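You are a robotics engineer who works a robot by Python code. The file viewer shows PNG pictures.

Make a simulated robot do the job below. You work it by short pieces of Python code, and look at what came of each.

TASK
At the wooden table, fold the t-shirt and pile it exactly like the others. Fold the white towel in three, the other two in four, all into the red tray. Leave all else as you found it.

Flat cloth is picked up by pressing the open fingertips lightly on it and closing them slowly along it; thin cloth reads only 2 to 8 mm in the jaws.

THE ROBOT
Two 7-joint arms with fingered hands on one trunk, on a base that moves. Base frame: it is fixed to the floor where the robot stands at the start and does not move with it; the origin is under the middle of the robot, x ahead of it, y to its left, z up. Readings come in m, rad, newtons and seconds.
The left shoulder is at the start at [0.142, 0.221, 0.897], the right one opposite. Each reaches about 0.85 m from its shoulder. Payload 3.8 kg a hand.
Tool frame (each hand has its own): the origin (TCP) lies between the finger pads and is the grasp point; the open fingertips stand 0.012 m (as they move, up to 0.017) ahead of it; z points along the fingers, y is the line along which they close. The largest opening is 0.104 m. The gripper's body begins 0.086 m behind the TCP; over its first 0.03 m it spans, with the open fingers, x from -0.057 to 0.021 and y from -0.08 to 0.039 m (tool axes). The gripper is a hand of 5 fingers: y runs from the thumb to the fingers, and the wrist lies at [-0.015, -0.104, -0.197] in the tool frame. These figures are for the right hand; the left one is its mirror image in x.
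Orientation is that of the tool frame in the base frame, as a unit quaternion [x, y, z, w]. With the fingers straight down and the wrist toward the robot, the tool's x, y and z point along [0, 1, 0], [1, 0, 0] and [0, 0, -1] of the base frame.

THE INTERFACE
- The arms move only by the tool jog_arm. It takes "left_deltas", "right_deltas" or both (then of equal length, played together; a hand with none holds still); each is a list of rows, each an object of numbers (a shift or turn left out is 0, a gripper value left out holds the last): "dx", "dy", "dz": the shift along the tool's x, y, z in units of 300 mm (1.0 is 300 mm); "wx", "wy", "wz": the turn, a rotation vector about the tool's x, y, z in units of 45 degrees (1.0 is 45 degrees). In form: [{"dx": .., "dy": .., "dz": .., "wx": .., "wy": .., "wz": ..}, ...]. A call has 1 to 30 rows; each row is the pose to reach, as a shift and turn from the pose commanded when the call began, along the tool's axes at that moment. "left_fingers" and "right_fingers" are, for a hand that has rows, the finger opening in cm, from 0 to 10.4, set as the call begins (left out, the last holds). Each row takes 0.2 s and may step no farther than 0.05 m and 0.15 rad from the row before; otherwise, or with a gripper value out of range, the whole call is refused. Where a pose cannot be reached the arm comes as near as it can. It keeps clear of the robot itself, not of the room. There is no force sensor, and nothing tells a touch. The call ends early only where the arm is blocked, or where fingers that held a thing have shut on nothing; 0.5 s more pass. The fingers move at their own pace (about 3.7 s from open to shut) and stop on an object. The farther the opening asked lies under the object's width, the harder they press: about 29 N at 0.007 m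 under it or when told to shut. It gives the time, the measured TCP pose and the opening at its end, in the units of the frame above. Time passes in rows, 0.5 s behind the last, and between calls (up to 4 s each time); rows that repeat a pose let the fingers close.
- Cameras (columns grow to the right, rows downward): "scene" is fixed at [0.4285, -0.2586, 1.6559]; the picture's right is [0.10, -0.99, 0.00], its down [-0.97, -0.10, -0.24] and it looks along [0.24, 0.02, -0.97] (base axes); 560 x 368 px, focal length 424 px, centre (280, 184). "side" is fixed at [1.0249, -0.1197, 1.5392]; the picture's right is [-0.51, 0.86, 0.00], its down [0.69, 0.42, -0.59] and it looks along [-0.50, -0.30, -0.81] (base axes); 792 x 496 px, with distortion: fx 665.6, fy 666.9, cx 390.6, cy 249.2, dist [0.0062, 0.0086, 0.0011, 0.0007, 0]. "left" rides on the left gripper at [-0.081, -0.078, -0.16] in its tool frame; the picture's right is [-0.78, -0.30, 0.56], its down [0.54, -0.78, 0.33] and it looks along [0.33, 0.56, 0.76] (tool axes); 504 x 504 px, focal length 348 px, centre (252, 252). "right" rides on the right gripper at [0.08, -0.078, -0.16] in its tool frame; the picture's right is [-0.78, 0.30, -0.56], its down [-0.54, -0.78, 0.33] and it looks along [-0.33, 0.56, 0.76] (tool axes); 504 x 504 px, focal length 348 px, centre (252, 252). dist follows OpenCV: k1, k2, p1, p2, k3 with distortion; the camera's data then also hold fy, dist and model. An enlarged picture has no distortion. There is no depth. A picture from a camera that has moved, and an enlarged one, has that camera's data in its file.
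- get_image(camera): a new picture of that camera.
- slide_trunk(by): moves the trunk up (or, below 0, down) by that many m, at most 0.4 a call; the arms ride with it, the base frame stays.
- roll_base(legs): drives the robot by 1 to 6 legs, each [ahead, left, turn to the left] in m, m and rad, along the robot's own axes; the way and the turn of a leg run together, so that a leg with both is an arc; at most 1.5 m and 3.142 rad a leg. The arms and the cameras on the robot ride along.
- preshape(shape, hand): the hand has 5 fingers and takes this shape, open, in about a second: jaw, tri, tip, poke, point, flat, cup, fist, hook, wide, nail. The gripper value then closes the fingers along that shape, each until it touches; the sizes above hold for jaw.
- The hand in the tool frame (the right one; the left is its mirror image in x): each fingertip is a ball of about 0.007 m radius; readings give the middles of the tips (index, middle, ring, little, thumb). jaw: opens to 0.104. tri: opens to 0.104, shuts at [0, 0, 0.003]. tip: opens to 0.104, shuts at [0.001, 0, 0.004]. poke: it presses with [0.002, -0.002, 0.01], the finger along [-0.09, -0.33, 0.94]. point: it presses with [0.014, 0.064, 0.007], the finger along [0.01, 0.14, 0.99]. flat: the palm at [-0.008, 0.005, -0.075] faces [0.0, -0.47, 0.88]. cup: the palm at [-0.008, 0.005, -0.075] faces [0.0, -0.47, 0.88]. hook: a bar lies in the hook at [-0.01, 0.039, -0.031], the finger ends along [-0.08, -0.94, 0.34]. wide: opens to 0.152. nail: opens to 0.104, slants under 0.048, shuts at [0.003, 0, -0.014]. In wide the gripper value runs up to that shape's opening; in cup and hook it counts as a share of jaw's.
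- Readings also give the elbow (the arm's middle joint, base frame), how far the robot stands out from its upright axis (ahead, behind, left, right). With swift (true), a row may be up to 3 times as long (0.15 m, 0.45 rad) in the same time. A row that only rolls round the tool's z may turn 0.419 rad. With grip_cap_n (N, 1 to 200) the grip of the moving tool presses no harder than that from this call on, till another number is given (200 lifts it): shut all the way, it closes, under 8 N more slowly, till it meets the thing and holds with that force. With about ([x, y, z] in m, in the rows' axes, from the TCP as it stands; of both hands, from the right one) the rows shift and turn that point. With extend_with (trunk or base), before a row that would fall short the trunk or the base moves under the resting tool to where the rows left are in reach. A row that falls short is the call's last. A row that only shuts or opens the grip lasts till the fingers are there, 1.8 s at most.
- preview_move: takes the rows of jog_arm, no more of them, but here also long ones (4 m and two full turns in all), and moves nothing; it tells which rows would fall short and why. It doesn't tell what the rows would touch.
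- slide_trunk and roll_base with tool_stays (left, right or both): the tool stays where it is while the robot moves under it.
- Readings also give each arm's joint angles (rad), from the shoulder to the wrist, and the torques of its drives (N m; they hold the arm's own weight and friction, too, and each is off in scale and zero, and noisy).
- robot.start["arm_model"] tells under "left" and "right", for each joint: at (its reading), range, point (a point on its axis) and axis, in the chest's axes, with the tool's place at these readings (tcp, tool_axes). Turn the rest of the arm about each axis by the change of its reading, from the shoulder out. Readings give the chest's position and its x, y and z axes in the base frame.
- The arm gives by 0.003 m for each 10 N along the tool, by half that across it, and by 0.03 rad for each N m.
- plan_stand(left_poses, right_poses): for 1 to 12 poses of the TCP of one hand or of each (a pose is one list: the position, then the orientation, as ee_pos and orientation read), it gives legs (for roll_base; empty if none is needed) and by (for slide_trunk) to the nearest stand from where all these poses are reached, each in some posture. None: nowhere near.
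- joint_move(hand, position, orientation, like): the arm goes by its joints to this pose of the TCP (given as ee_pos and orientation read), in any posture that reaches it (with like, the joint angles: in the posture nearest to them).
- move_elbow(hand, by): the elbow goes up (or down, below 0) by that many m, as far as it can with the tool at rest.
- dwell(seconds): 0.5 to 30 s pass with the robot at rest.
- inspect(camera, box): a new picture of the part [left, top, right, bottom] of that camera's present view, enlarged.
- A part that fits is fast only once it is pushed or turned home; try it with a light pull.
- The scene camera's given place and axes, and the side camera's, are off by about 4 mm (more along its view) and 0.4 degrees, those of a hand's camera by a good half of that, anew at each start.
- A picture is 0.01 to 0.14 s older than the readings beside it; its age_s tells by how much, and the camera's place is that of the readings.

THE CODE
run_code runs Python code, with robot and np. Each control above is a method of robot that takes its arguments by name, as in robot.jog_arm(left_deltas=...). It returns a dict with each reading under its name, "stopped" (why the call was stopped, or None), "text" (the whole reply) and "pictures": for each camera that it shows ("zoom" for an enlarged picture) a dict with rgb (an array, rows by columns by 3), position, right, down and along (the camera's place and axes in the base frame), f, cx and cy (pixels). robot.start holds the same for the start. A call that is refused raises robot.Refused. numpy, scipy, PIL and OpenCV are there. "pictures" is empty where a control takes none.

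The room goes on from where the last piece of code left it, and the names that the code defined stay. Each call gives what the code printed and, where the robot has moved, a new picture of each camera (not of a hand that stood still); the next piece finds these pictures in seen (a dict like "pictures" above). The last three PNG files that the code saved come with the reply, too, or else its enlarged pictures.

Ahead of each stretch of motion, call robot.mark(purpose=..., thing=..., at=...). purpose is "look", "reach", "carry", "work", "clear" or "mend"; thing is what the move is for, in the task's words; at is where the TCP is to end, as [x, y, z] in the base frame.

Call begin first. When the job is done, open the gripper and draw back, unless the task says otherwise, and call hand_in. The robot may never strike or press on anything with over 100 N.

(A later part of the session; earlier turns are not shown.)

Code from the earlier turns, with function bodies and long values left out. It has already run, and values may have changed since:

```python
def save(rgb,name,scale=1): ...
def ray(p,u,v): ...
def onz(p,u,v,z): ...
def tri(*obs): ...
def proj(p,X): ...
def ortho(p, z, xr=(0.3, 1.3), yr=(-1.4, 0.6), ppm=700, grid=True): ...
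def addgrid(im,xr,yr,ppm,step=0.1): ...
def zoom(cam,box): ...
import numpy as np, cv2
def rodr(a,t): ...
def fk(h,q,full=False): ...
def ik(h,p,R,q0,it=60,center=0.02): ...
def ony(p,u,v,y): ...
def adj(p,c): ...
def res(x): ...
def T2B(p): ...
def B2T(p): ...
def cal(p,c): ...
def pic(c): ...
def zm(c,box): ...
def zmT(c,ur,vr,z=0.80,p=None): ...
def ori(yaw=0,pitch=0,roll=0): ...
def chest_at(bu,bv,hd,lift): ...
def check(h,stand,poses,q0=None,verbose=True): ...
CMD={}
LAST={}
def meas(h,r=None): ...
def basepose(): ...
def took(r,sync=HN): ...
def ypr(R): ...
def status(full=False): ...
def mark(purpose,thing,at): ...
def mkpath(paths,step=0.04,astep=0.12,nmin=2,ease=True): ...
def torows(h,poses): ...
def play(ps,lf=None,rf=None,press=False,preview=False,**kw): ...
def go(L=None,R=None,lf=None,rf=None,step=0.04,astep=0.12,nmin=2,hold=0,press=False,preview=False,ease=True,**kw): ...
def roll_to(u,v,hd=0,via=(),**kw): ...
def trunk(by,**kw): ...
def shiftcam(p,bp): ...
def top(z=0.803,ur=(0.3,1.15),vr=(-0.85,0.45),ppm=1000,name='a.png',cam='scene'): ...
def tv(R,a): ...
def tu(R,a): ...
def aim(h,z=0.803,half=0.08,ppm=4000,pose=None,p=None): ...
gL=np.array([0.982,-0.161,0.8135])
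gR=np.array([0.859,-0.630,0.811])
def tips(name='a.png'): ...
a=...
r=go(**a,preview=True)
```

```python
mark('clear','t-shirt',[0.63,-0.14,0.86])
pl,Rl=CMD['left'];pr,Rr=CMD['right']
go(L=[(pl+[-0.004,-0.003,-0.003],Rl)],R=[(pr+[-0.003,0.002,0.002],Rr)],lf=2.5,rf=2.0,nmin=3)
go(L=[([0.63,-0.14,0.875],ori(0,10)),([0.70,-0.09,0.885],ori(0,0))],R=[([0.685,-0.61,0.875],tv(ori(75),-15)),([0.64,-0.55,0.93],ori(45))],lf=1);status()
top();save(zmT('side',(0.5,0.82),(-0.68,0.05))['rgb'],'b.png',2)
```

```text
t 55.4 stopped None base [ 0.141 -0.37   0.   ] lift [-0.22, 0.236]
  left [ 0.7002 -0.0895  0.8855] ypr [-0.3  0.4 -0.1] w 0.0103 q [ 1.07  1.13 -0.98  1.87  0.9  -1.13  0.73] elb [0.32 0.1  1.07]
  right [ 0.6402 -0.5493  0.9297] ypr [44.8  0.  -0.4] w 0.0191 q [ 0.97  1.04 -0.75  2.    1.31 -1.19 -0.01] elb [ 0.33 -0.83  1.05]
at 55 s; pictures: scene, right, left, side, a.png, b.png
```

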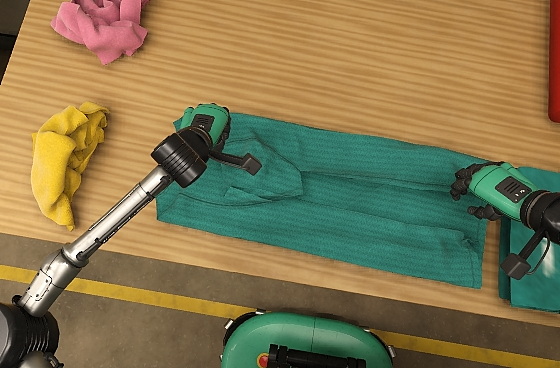

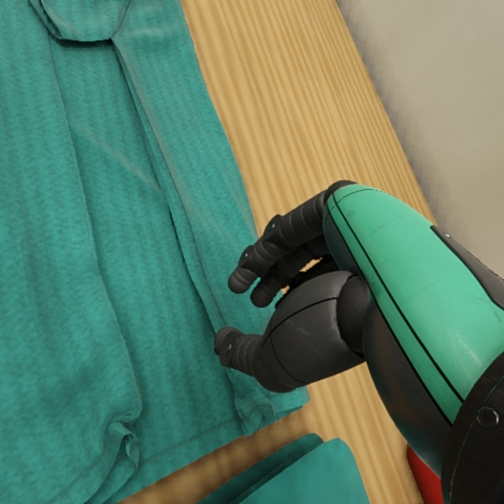

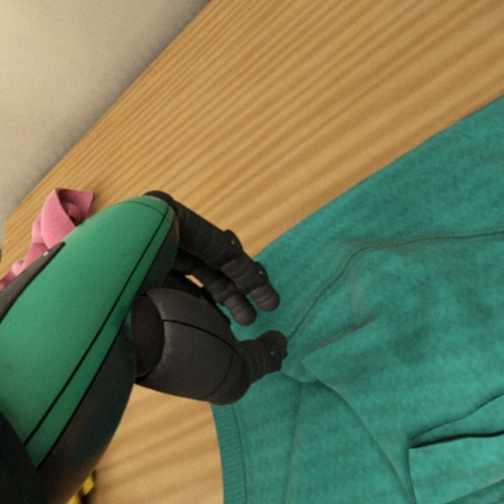

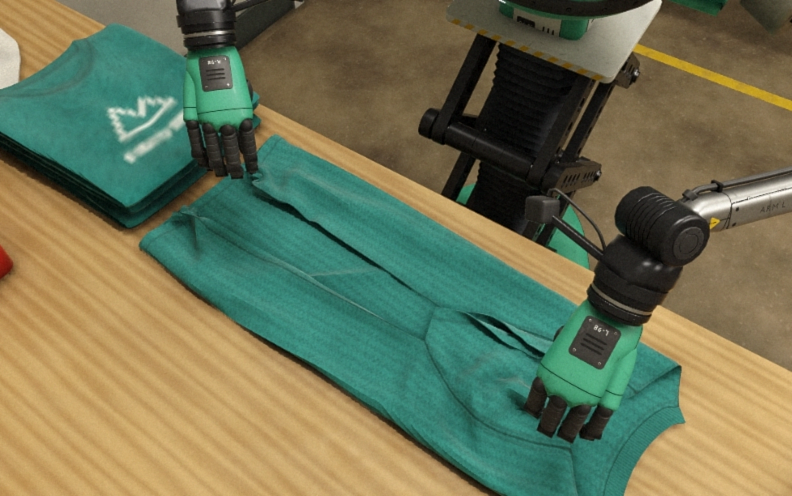

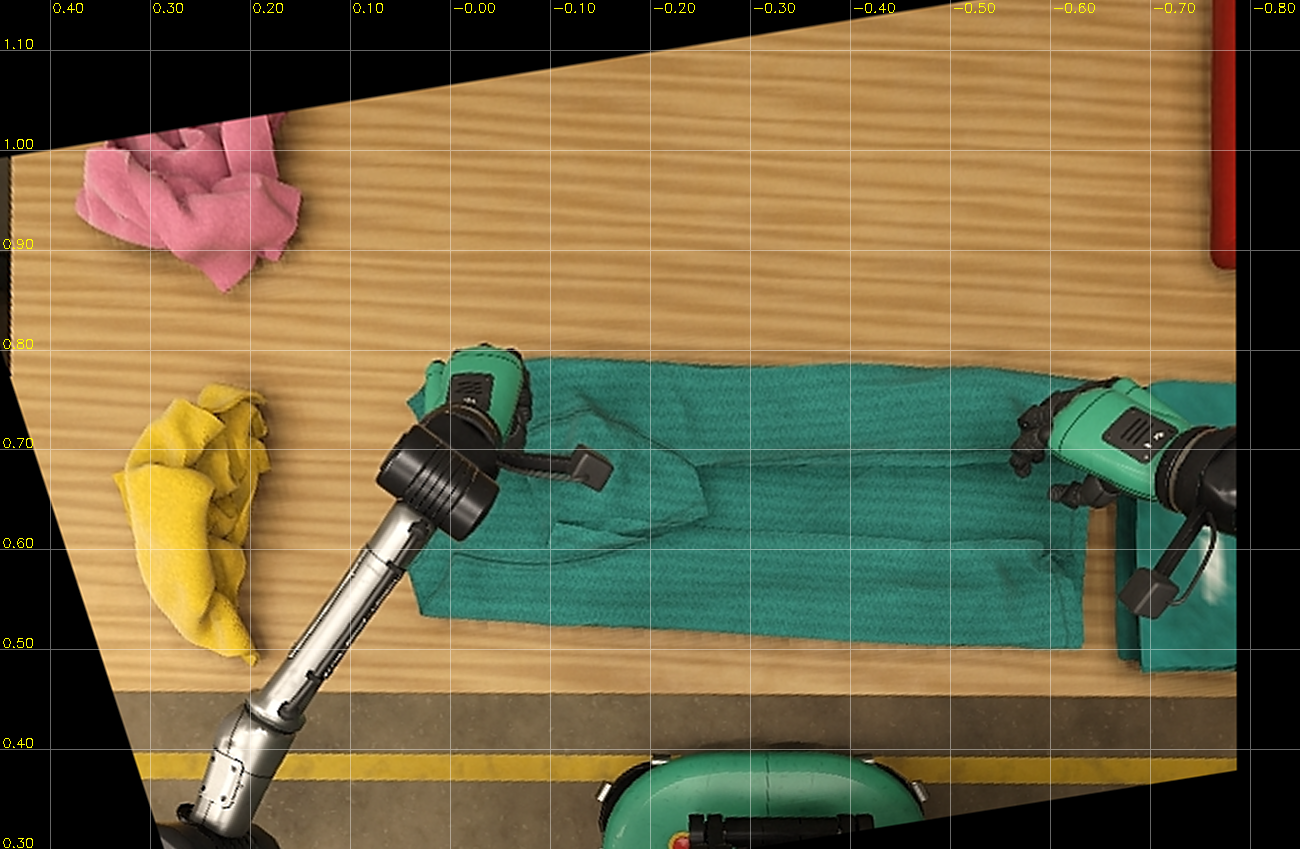

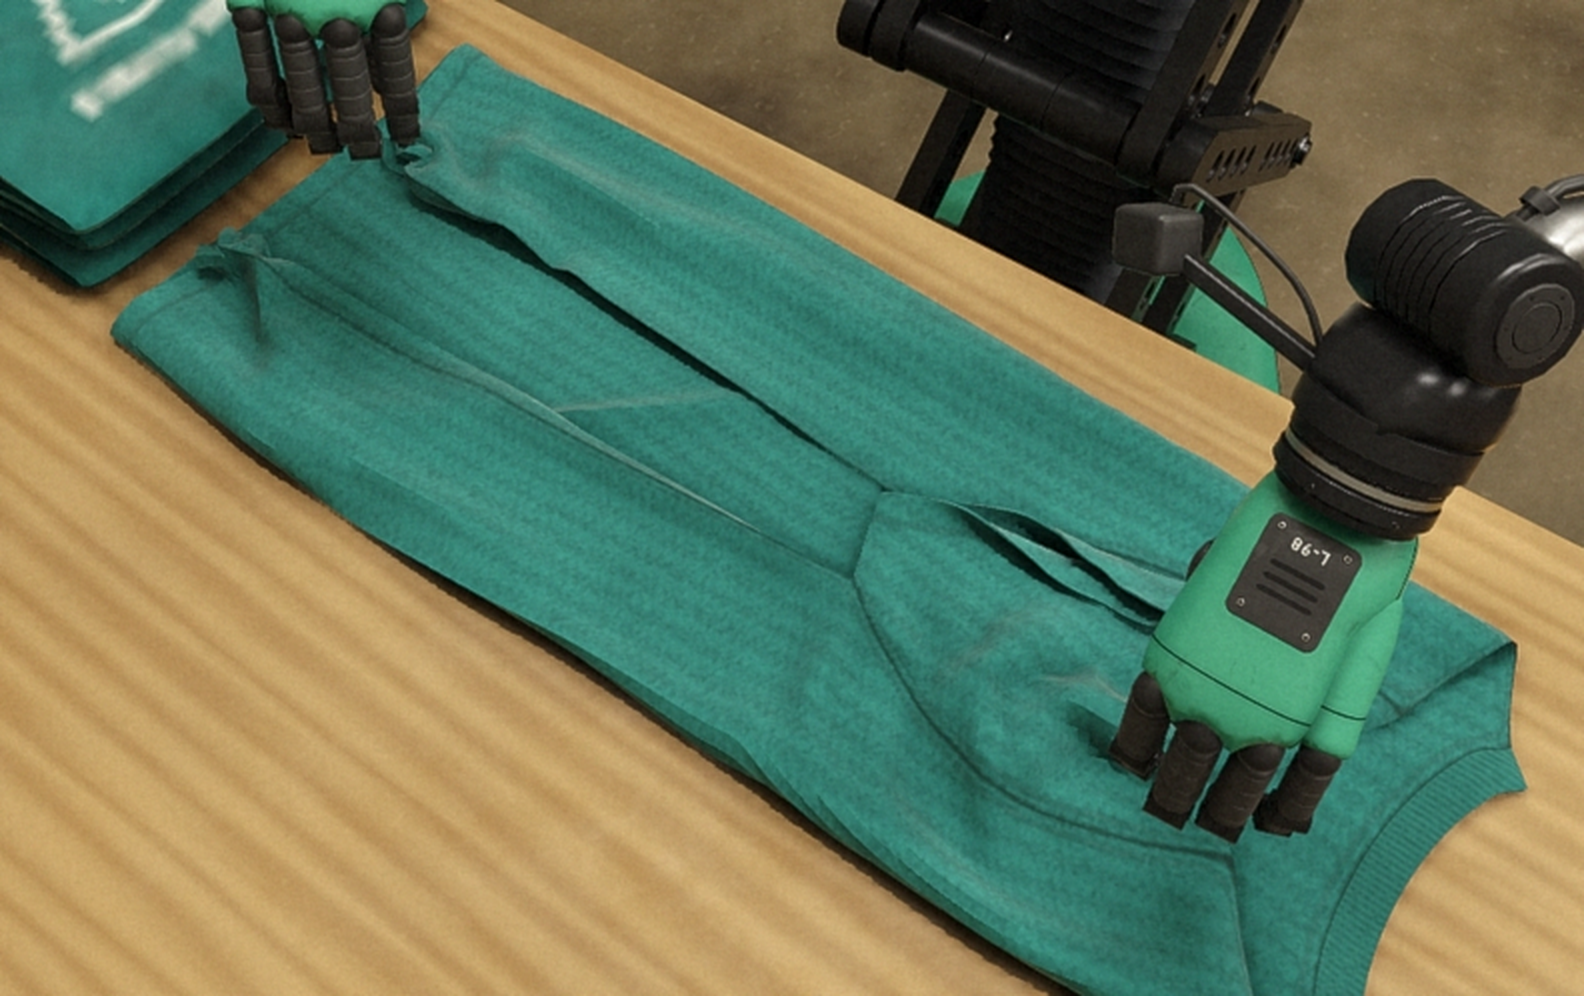

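```python
ql,qr=LAST['left_joint angles'],LAST['right_joint angles']
st=(0.10,-0.49,-20,0.22)
check('left',st,[([0.727,-0.625,0.815],ori(-10)),([0.735,-0.50,1.05],tu(ori(-10),-15))],ql);
check('right',st,[([0.55,-0.612,0.815],ori(35)),([0.558,-0.49,1.05],tu(ori(35),-15))],qr);
st=(0.10,-0.09,-20,0.22)
check('left',st,[([0.75,0.0,0.84],tu(ori(-10),-30)),([0.75,-0.01,0.82],ori(-10)),([0.75,-0.15,1.2],tu(ori(-10),20))],ql);
check('right',st,[([0.575,0.0,0.84],tu(ori(25),-30)),([0.575,0.0,0.82],ori(10)),([0.575,-0.14,1.2],tu(ori(10),20))],qr);
st=(0.07,-0.85,-20,0.22)
check('left',st,[([0.70,-0.75,1.17],tu(ori(-10),25)),([0.70,-0.98,0.89],tu(ori(-10),35))],ql);
check('right',st,[([0.525,-0.75,1.17],tu(ori(10),25)),([0.525,-0.98,0.89],tu(ori(10),35))],qr);
```

```text
left [ 0.73 -0.62  0.82] err 0.000 0.00 q [ 1.19  0.43 -1.19  1.4   0.51 -1.3   1.11] margin 0.71 j6 elbow [ 0.49 -0.29  1.01]
left [ 0.74 -0.5   1.05] err 0.000 0.00 q [ 1.46  0.95 -0.99  1.79  1.07 -1.36  1.  ] margin 0.64 j6 elbow [ 0.48 -0.16  1.11]
right [ 0.55 -0.61  0.82] err 0.000 0.00 q [ 0.98  0.51 -1.13  1.85  0.84 -1.12  0.2 ] margin 0.66 j4 elbow [ 0.23 -0.9   0.97]
right [ 0.56 -0.49  1.05] err 0.000 0.00 q [ 1.95  0.07 -1.45  1.62  1.37 -1.39  0.56] margin 0.47 j2 elbow [ 0.34 -0.8   1.21]
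left [0.75 0.   0.84] err 0.000 0.00 q [ 0.8   1.25 -0.9   1.72  1.19 -0.51  0.81] margin 0.79 j4 elbow [0.4  0.33 1.06]
left [ 0.75 -0.01  0.82] err 0.000 0.00 q [ 0.99  1.02 -1.01  1.73  0.71 -1.1   0.9 ] margin 0.79 j4 elbow [0.44 0.27 1.04]
left [ 0.75 -0.15  1.2 ] err 0.000 0.00 q [ 2.34  0.29 -1.86  1.    1.48 -1.62  0.65] margin 0.39 j6 elbow [0.47 0.07 1.3 ]
right [0.57 0.   0.84] err 0.039 0.06 q [ 1.35 -0.39 -1.57  1.11  0.59 -1.55  0.63] margin 0.01 j2 elbow [ 0.35 -0.27  1.05]
right [0.57 0.   0.82] err 0.000 0.00 q [ 1.27 -0.16 -1.55  1.44  0.55 -1.3   1.13] margin 0.25 j2 elbow [ 0.34 -0.33  1.02]
right [ 0.57 -0.14  1.2 ] err 0.000 0.00 q [ 1.92  0.32 -1.12  1.63  1.47 -1.37  0.95] margin 0.64 j6 elbow [ 0.31 -0.47  1.21]
left [ 0.7  -0.75  1.17] err 0.000 0.00 q [ 2.44  0.81 -1.9   1.56  1.36 -1.66  0.64] margin 0.34 j6 elbow [ 0.42 -0.54  1.28]
left [ 0.7  -0.98  0.89] err 0.000 0.00 q [ 1.73  0.05 -1.85  0.96  0.99 -1.57  0.94] margin 0.44 j6 elbow [ 0.47 -0.77  1.14]
right [ 0.52 -0.75  1.17] err 0.000 0.00 q [ 1.95  0.02 -1.22  1.59  1.32 -1.25  1.27] margin 0.42 j2 elbow [ 0.32 -1.15  1.22]
right [ 0.52 -0.98  0.89] err 0.000 0.00 q [ 1.24  0.81 -1.36  1.95  1.21 -0.63  0.8 ] margin 0.57 j4 elbow [ 0.17 -1.32  1.05]
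at 55 s; pictures: none, as the robot has not moved
```

```python
mark('reach','t-shirt',[0.727,-0.625,0.83])
roll_to(0.10,-0.48,-20);status()
gL=np.array([0.727,-0.626,0.838]);gR=np.array([0.55,-0.610,0.838])
a=dict(L=[(gL+[0,0.03,0.05],ori(-12)),(gL,ori(-8))],R=[(gR+[0,-0.02,0.075],ori(33)),(gR,ori(33))],lf=2.8,rf=2.8)
r=go(**a,preview=True)
if 'every row' in r['text']:
    go(**a);status()
    save(np.hstack([aim('left',0.808),aim('right',0.808)]),'a.png')
```

```text
t 57.4 stopped None base [  0.098  -0.481 -20.054] lift [-0.221, 0.236]
  left [ 0.7215 -0.4117  0.8852] ypr [-20.4   0.2   0.1] w 0.0103 q [ 1.07  1.12 -0.98  1.87  0.9  -1.13  0.73] elb [ 0.43 -0.1   1.07]
  right [ 0.5062 -0.8228  0.9294] ypr [24.6  0.1 -0.3] w 0.0191 q [ 0.97  1.04 -0.75  2.    1.31 -1.19 -0.01] elb [ 0.12 -0.98  1.05]
preview 9 rows: every row is in reach
left fingertips at the last pose, as now bent (base frame): [[0.704, -0.671, 0.834], [0.708, -0.654, 0.834], [0.712, -0.638, 0.837], [0.716, -0.623, 0.85], [0.681, -0.66, 0.835]]
right fingertips at the last pose, as now bent (base frame): [[0.529, -0.623, 0.834], [0.538, -0.638, 0.834], [0.547, -0.652, 0.838], [0.556, -0.664, 0.85], [0.502, -0.646, 0.836]]
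t 59.6 stopped None base [  0.098  -0.481 -20.054] lift [-0.221, 0.236]
  left [ 0.7274 -0.6255  0.8388] ypr [-8.2  0.  -0.2] w 0.0277 q [ 1.21  0.39 -1.15  1.38  0.5  -1.36  1.1 ] elb [ 0.49 -0.3   1.02]
  right [ 0.5497 -0.6091  0.838 ] ypr [32.9 -0.1  0.1] w 0.0258 q [ 1.    0.51 -1.1   1.88  0.85 -1.17  0.24] elb [ 0.23 -0.89  0.98]
at 60 s; pictures: scene, right, left, side, a.png
```

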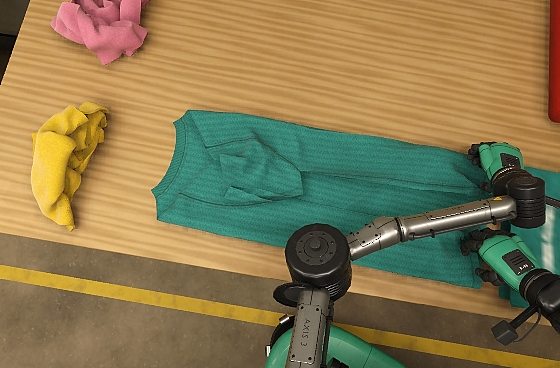

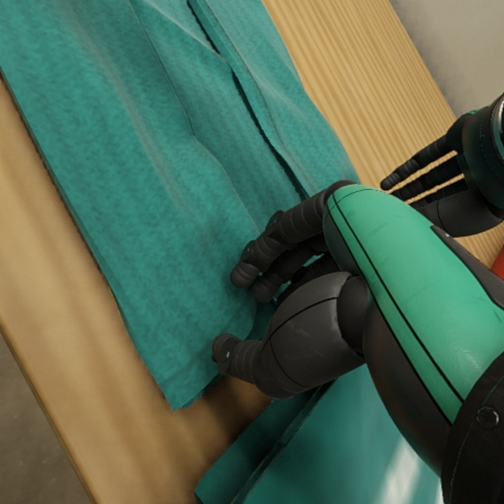

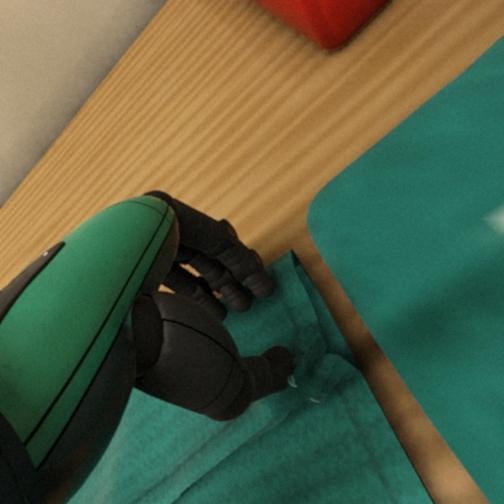

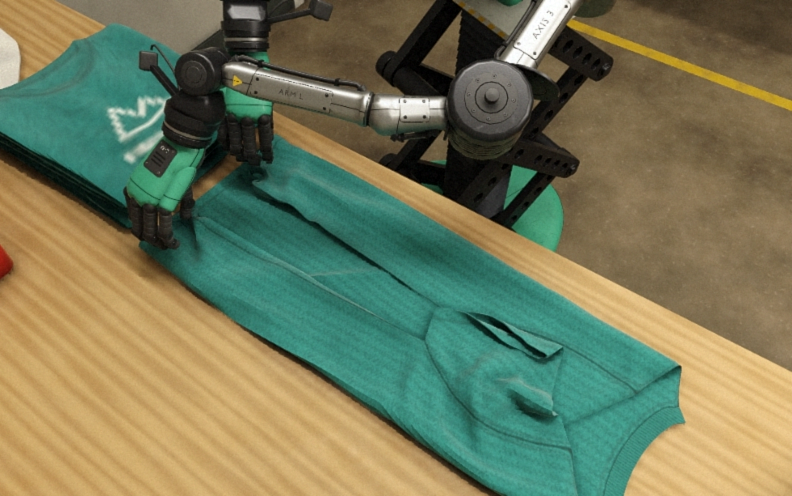

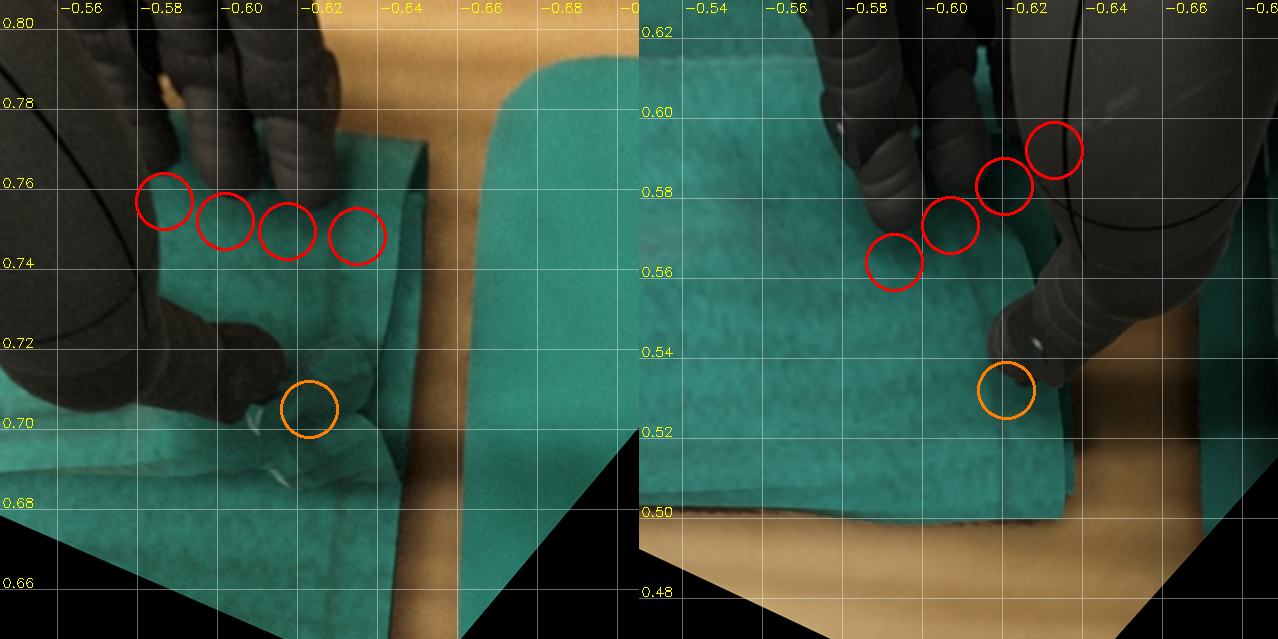

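```python
gL=np.array([0.730,-0.628,0.8155]);gR=np.array([0.547,-0.612,0.8125])
go(L=[(gL,ori(-8))],R=[(gR,ori(33))],step=0.012,press=True)
go(L=[(gL+[-0.012,0.002,0],ori(-8))],R=[(gR+[0.010,0.005,0],ori(33))],lf=0,rf=0,nmin=5,ease=False,hold=1,press=True,grip_cap_n=15);status(True)
tips()
```

```text
off left [-0.0001  0.0007  0.0043] 0.008
  off right [0.0006 0.0005 0.0024] 0.008
  off left [ 0.0006 -0.0008  0.0055] 0.009
  off right [0.0002 0.0006 0.0032] 0.008
t 62.6 stopped None base [  0.098  -0.481 -20.054] lift [-0.221, 0.236]
  left [ 0.7186 -0.6268  0.821 ] ypr [-7.7  0.4 -0.3] w 0.0 q [ 1.18  0.39 -1.16  1.39  0.46 -1.35  1.14] elb [ 0.48 -0.3   1.01]
    tips [[-0.0067, 0.0049, 0.0052], [0.0105, 0.005, 0.0045], [0.0266, 0.0, -0.0002], [0.043, 0.0018, -0.0122], [0.0017, -0.01, 0.005]] tq [11.53, -2.33, 4.5, 1.16, 0.44, -0.48, 0.09]
  right [ 0.5572 -0.6064  0.8157] ypr [33.4  0.3  0. ] w 0.0 q [ 0.98  0.49 -1.12  1.81  0.83 -1.12  0.2 ] elb [ 0.23 -0.89  0.97]
    tips [[0.0063, 0.0007, 0.0037], [-0.0107, 0.0036, 0.0046], [-0.0288, -0.0005, 0.0008], [-0.0414, 0.0028, -0.0124], [0.0005, -0.0071, 0.0033]] tq [9.0, -0.28, 4.09, 3.15, -0.1, 0.35, -0.09]
at 63 s; pictures: scene, right, left, side, a.png
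```

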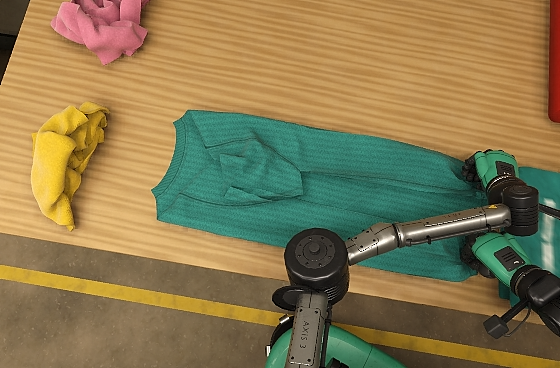

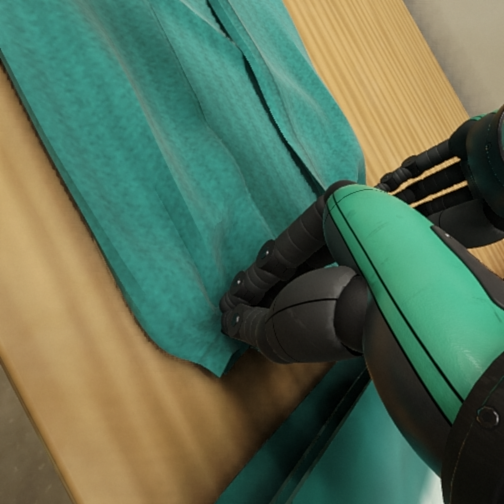

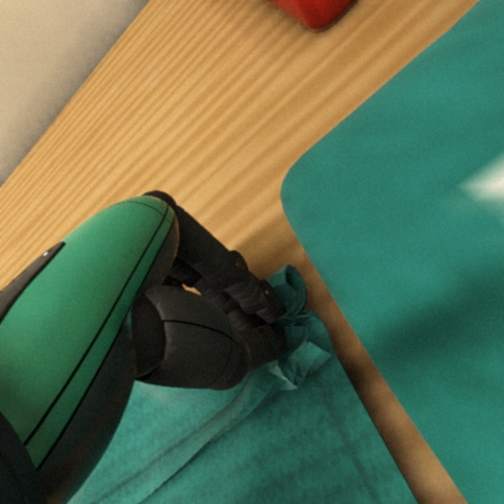

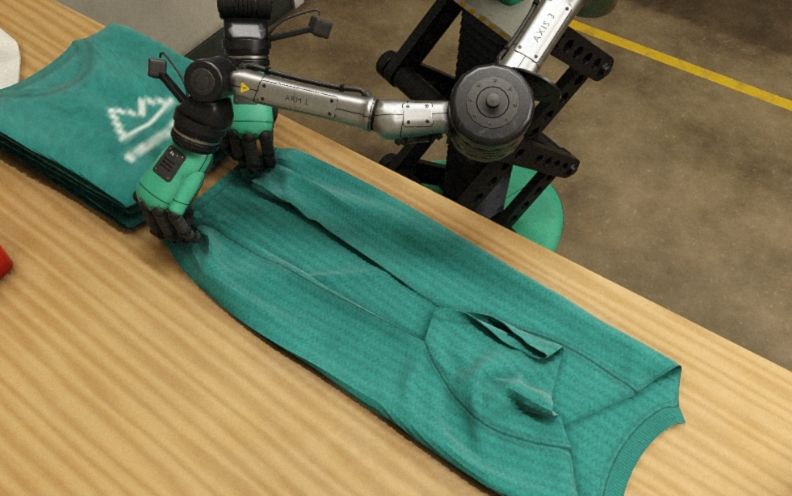

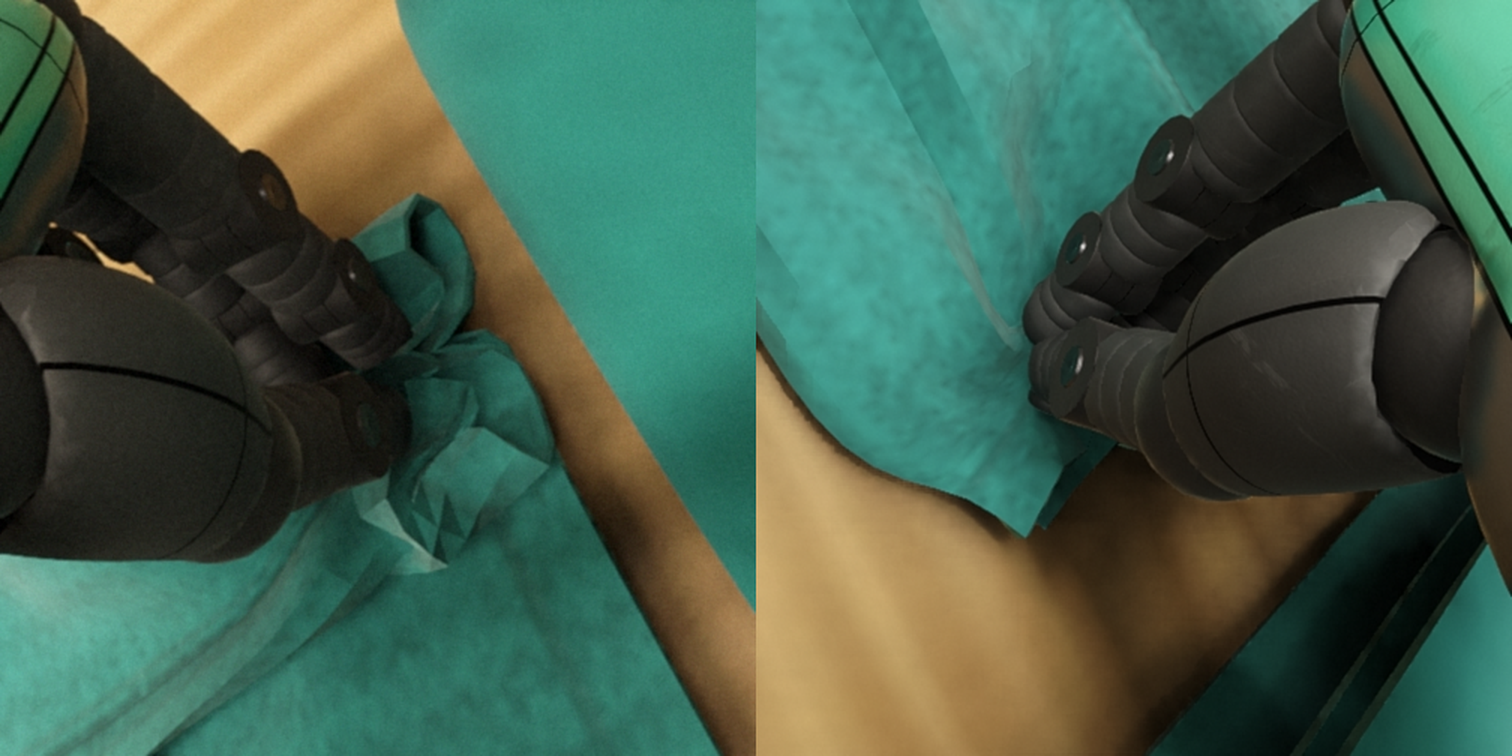

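```python
mark('work','t-shirt',[0.74,0.0,0.845])
go(L=[([0.719,-0.62,0.85],ori(-8)),([0.721,-0.59,0.92],tu(ori(-8),-5))],R=[([0.557,-0.599,0.846],ori(33)),([0.559,-0.572,0.917],tu(ori(30),-5))],step=0.025);status()
tips();save(zm('side',[100,50,450,350])['rgb'],'b.png',1.8)
```

```text
t 64.5 stopped None base [  0.098  -0.481 -20.054] lift [-0.221, 0.236]
  left [ 0.7207 -0.5899  0.9196] ypr [-7.6  0.6 -4.8] w 0.0 q [ 1.25  0.56 -1.04  1.62  0.63 -1.46  1.1 ] elb [ 0.49 -0.25  1.04]
  right [ 0.5589 -0.5719  0.917 ] ypr [30.3 -2.6 -4.4] w 0.0 q [ 1.17  0.33 -1.09  1.88  0.82 -1.44  0.38] elb [ 0.28 -0.86  1.01]
at 65 s; pictures: scene, right, left, side, a.png, b.png
```

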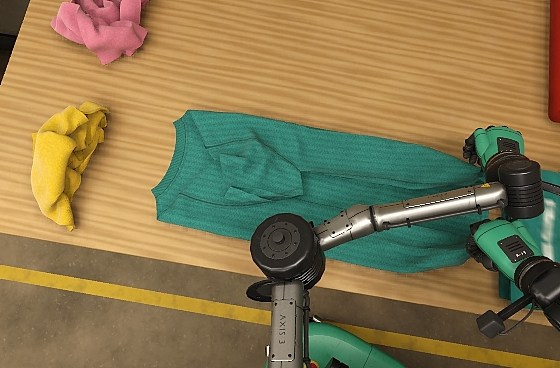

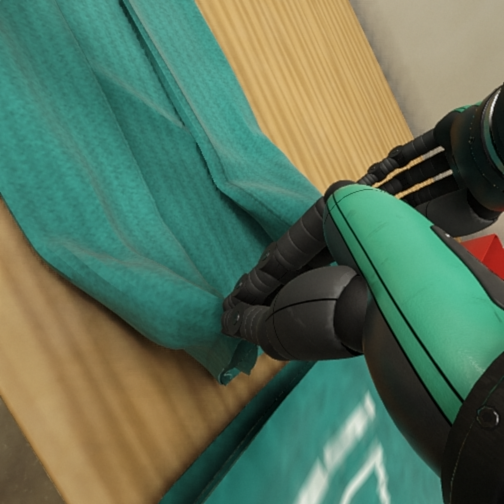

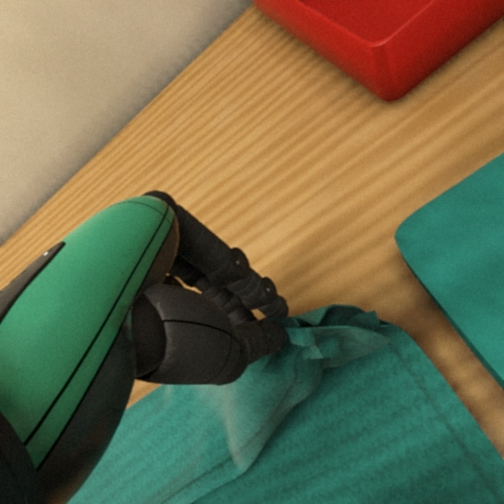

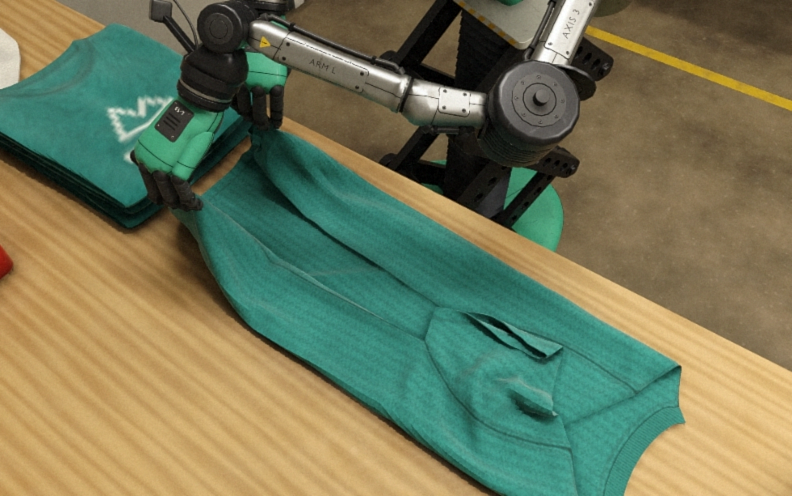

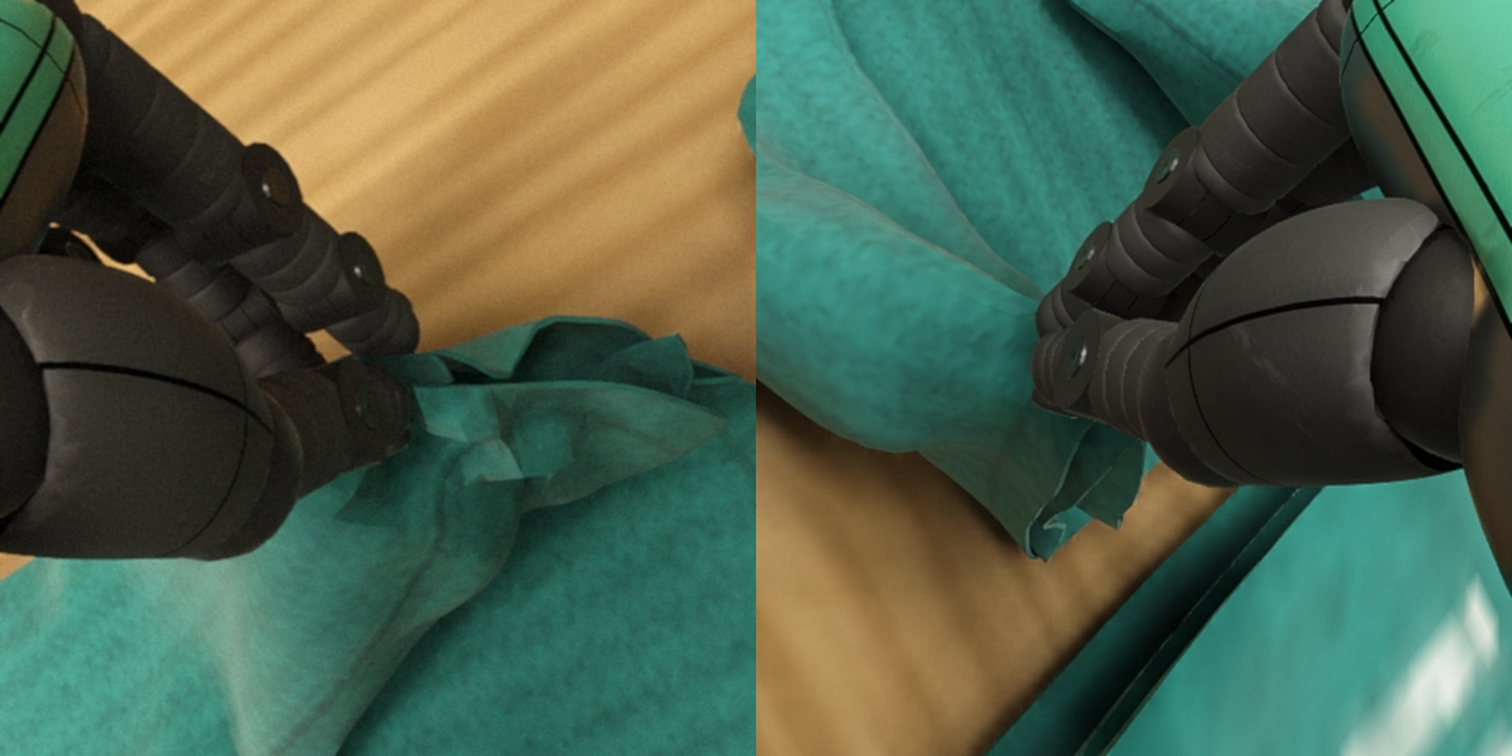

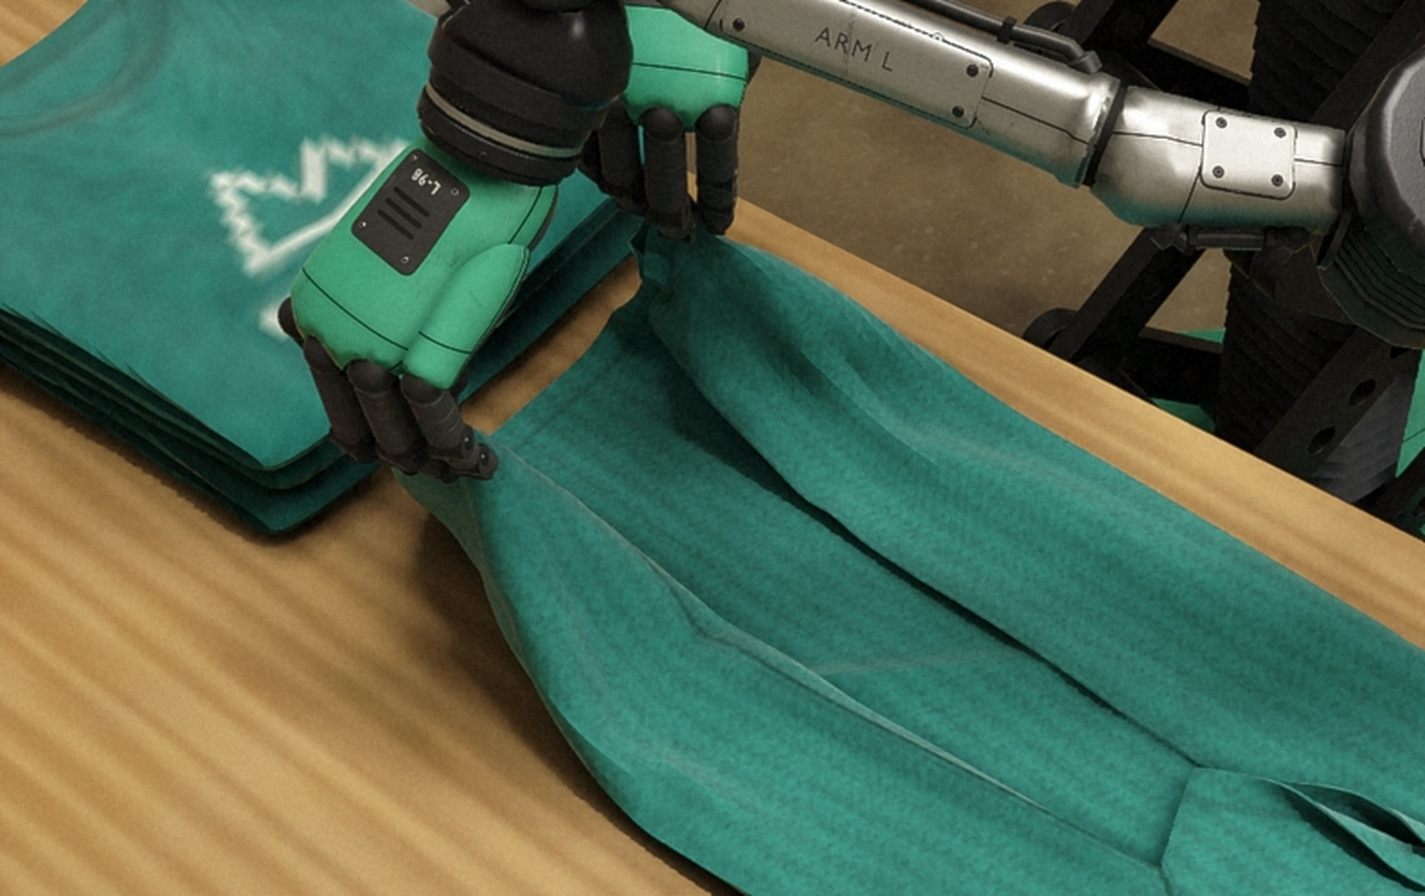

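```python
mark('mend','t-shirt',[0.73,-0.628,0.83])
go(L=[([0.722,-0.618,0.86],ori(-8)),([0.723,-0.627,0.828],ori(-8))],R=[([0.554,-0.598,0.856],ori(33)),([0.553,-0.607,0.824],ori(33))],step=0.025)
go(L=[([0.734,-0.628,0.826],ori(-8))],R=[([0.543,-0.612,0.822],ori(33))],lf=3.6,rf=3.6,nmin=5,ease=False)
go(L=[([0.738,-0.628,0.85],ori(-8))],R=[([0.538,-0.61,0.85],ori(28))]);status()
save(np.hstack([aim('left',0.808),aim('right',0.808)]),'a.png');save(zm('side',[100,100,400,350])['rgb'],'b.png',1.8)
```

```text
t 68.7 stopped None base [  0.098  -0.481 -20.054] lift [-0.221, 0.236]
  left [ 0.7375 -0.6283  0.8501] ypr [-8.2 -0.2 -0. ] w 0.0363 q [ 1.24  0.37 -1.14  1.33  0.53 -1.36  1.07] elb [ 0.49 -0.31  1.02]
  right [ 0.5383 -0.6094  0.8505] ypr [28.  -0.1 -0.3] w 0.0367 q [ 0.99  0.53 -1.08  1.96  0.78 -1.24  0.37] elb [ 0.22 -0.89  0.98]
at 69 s; pictures: scene, right, left, side, a.png, b.png
```

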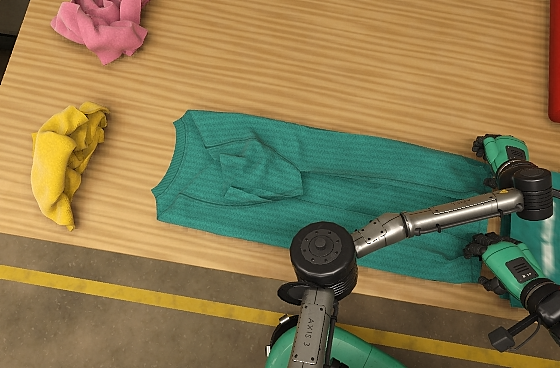

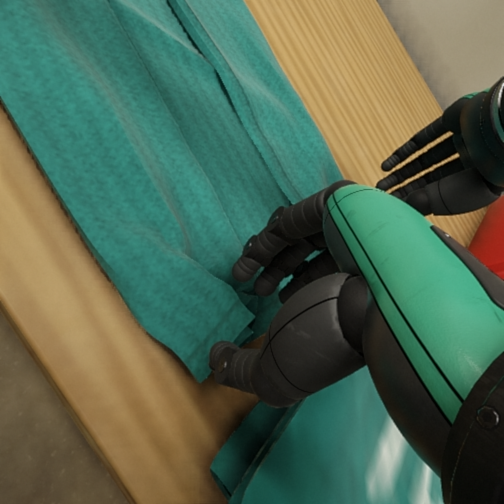

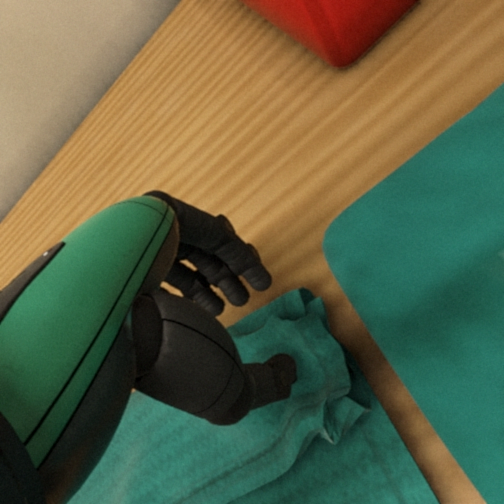

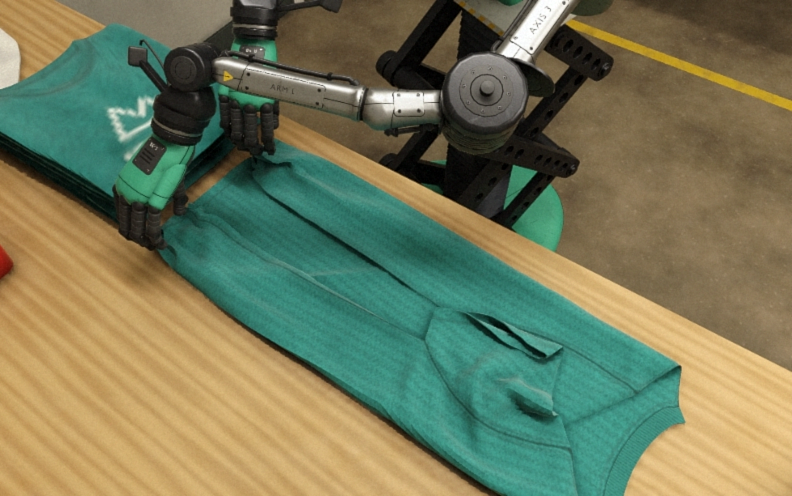

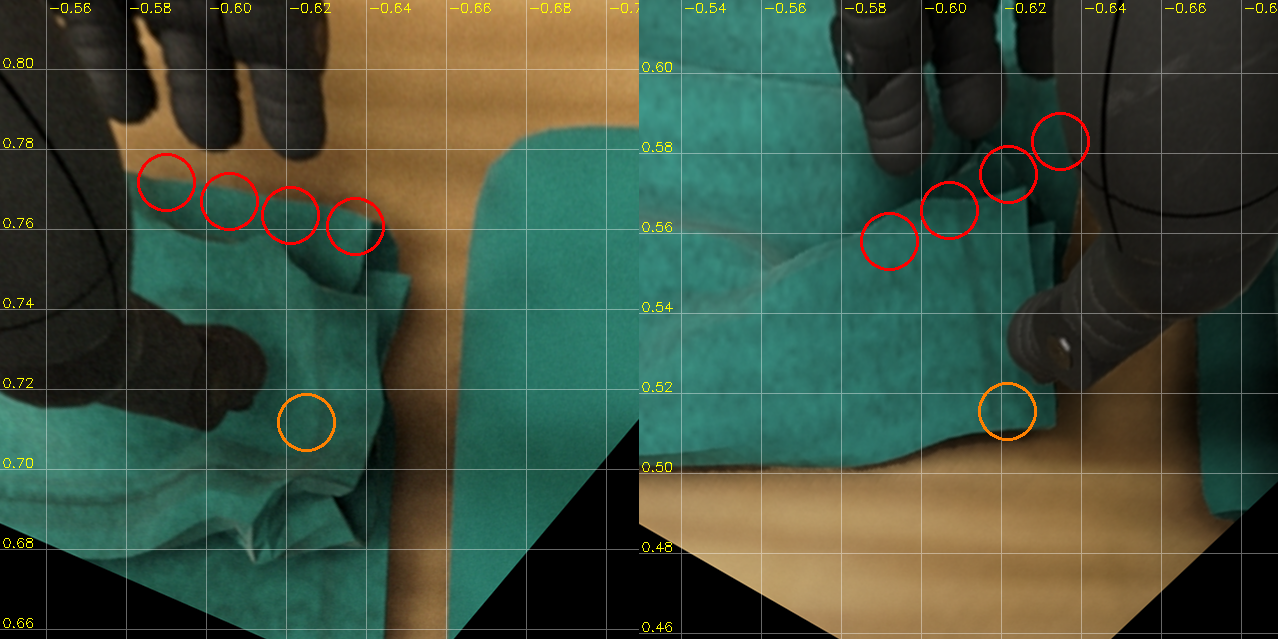

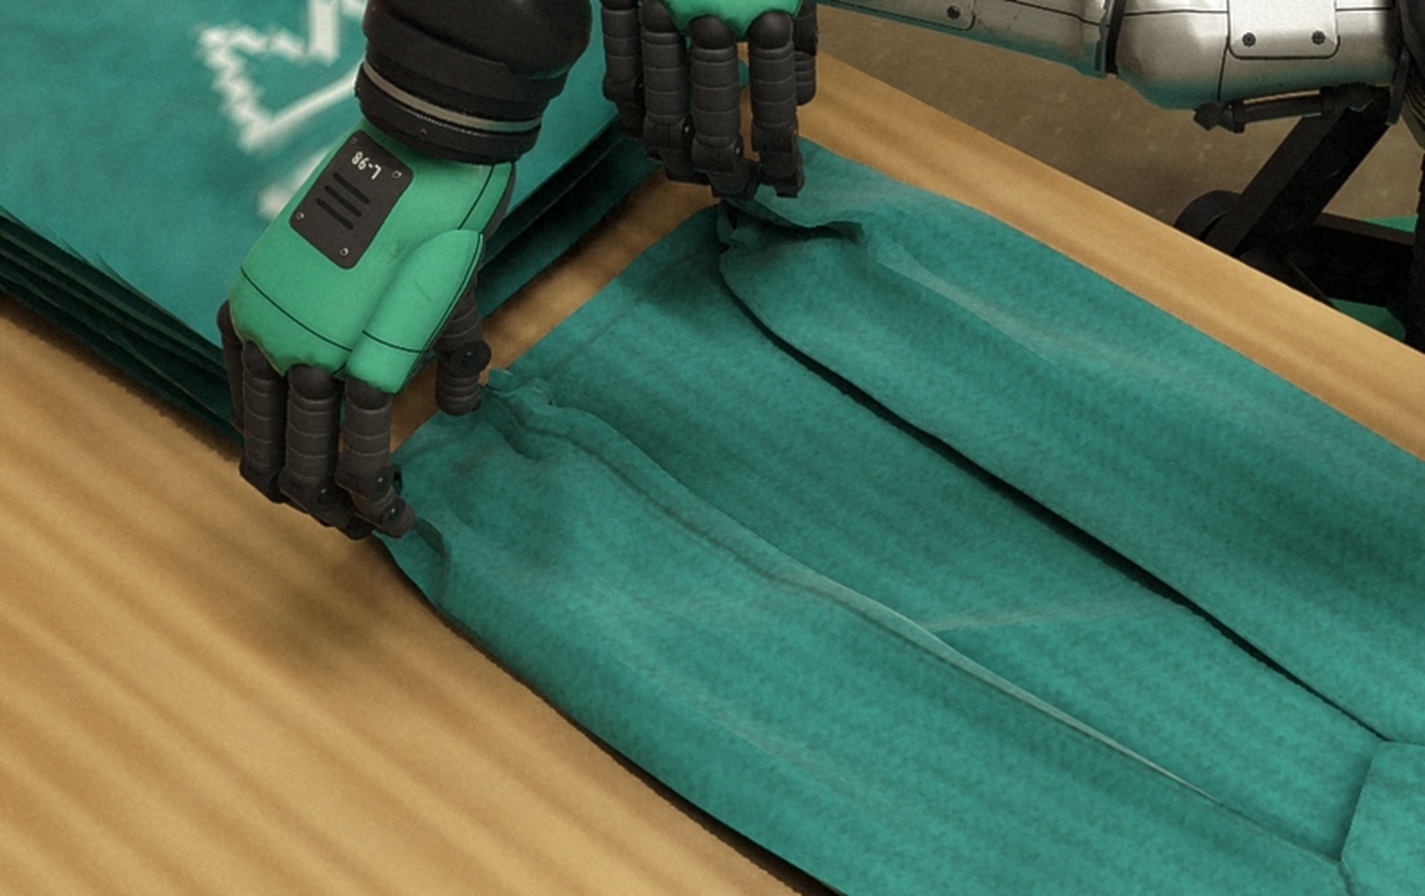

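```python
mark('mend','t-shirt',[0.755,-0.626,0.816])
gL=np.array([0.7545,-0.625,0.815]);gR=np.array([0.520,-0.610,0.8118])
oL=ori(-8,-2);oR=ori(25,4)
go(L=[(gL+[0,0,0.015],oL),(gL,oL)],R=[(gR+[0,0,0.015],oR),(gR,oR)],lf=2.8,rf=2.8,step=0.012,press=True)
save(np.hstack([aim('left',0.806),aim('right',0.806)]),'b.png')
go(L=[(gL+[-0.012,0.002,0],oL)],R=[(gR+[0.011,0.004,0],oR)],lf=0,rf=0,nmin=5,ease=False,hold=1,press=True);status(True)
tips()
```

```text
off left [-0.0004 -0.0002  0.003 ] 0.005
  off right [ 0.0007 -0.0002  0.0019] 0.005
  off left [ 0.0008 -0.0006  0.0049] 0.008
  off right [-0.0001  0.0012  0.0034] 0.007
t 72.1 stopped None base [  0.098  -0.481 -20.054] lift [-0.221, 0.236]
  left [ 0.7433 -0.6236  0.8199] ypr [-8.2 -1.6  0. ] w 0.0 q [ 1.21  0.35 -1.14  1.25  0.52 -1.3   1.05] elb [ 0.49 -0.31  1.02]
    tips [[-0.0072, 0.0069, 0.0054], [0.0118, 0.0042, 0.0051], [0.0278, 0.0011, 0.0009], [0.0427, 0.0015, -0.0112], [0.0001, -0.0106, 0.0042]] tq [13.07, -2.3, 5.43, 1.91, 0.47, -0.43, 0.15]
  right [ 0.5309 -0.6048  0.8152] ypr [25.1  4.4  0.1] w 0.0 q [ 0.87  0.56 -1.11  1.99  0.61 -1.11  0.44] elb [ 0.2  -0.9   0.96]
    tips [[0.0066, 0.0048, 0.0047], [-0.0116, 0.004, 0.0043], [-0.0288, 0.0026, 0.0001], [-0.0429, 0.0018, -0.0124], [0.0013, -0.0108, 0.0045]] tq [7.33, 0.76, 3.1, 1.98, -0.04, -0.25, -0.15]
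at 72 s; pictures: scene, right, left, side, b.png, a.png
```

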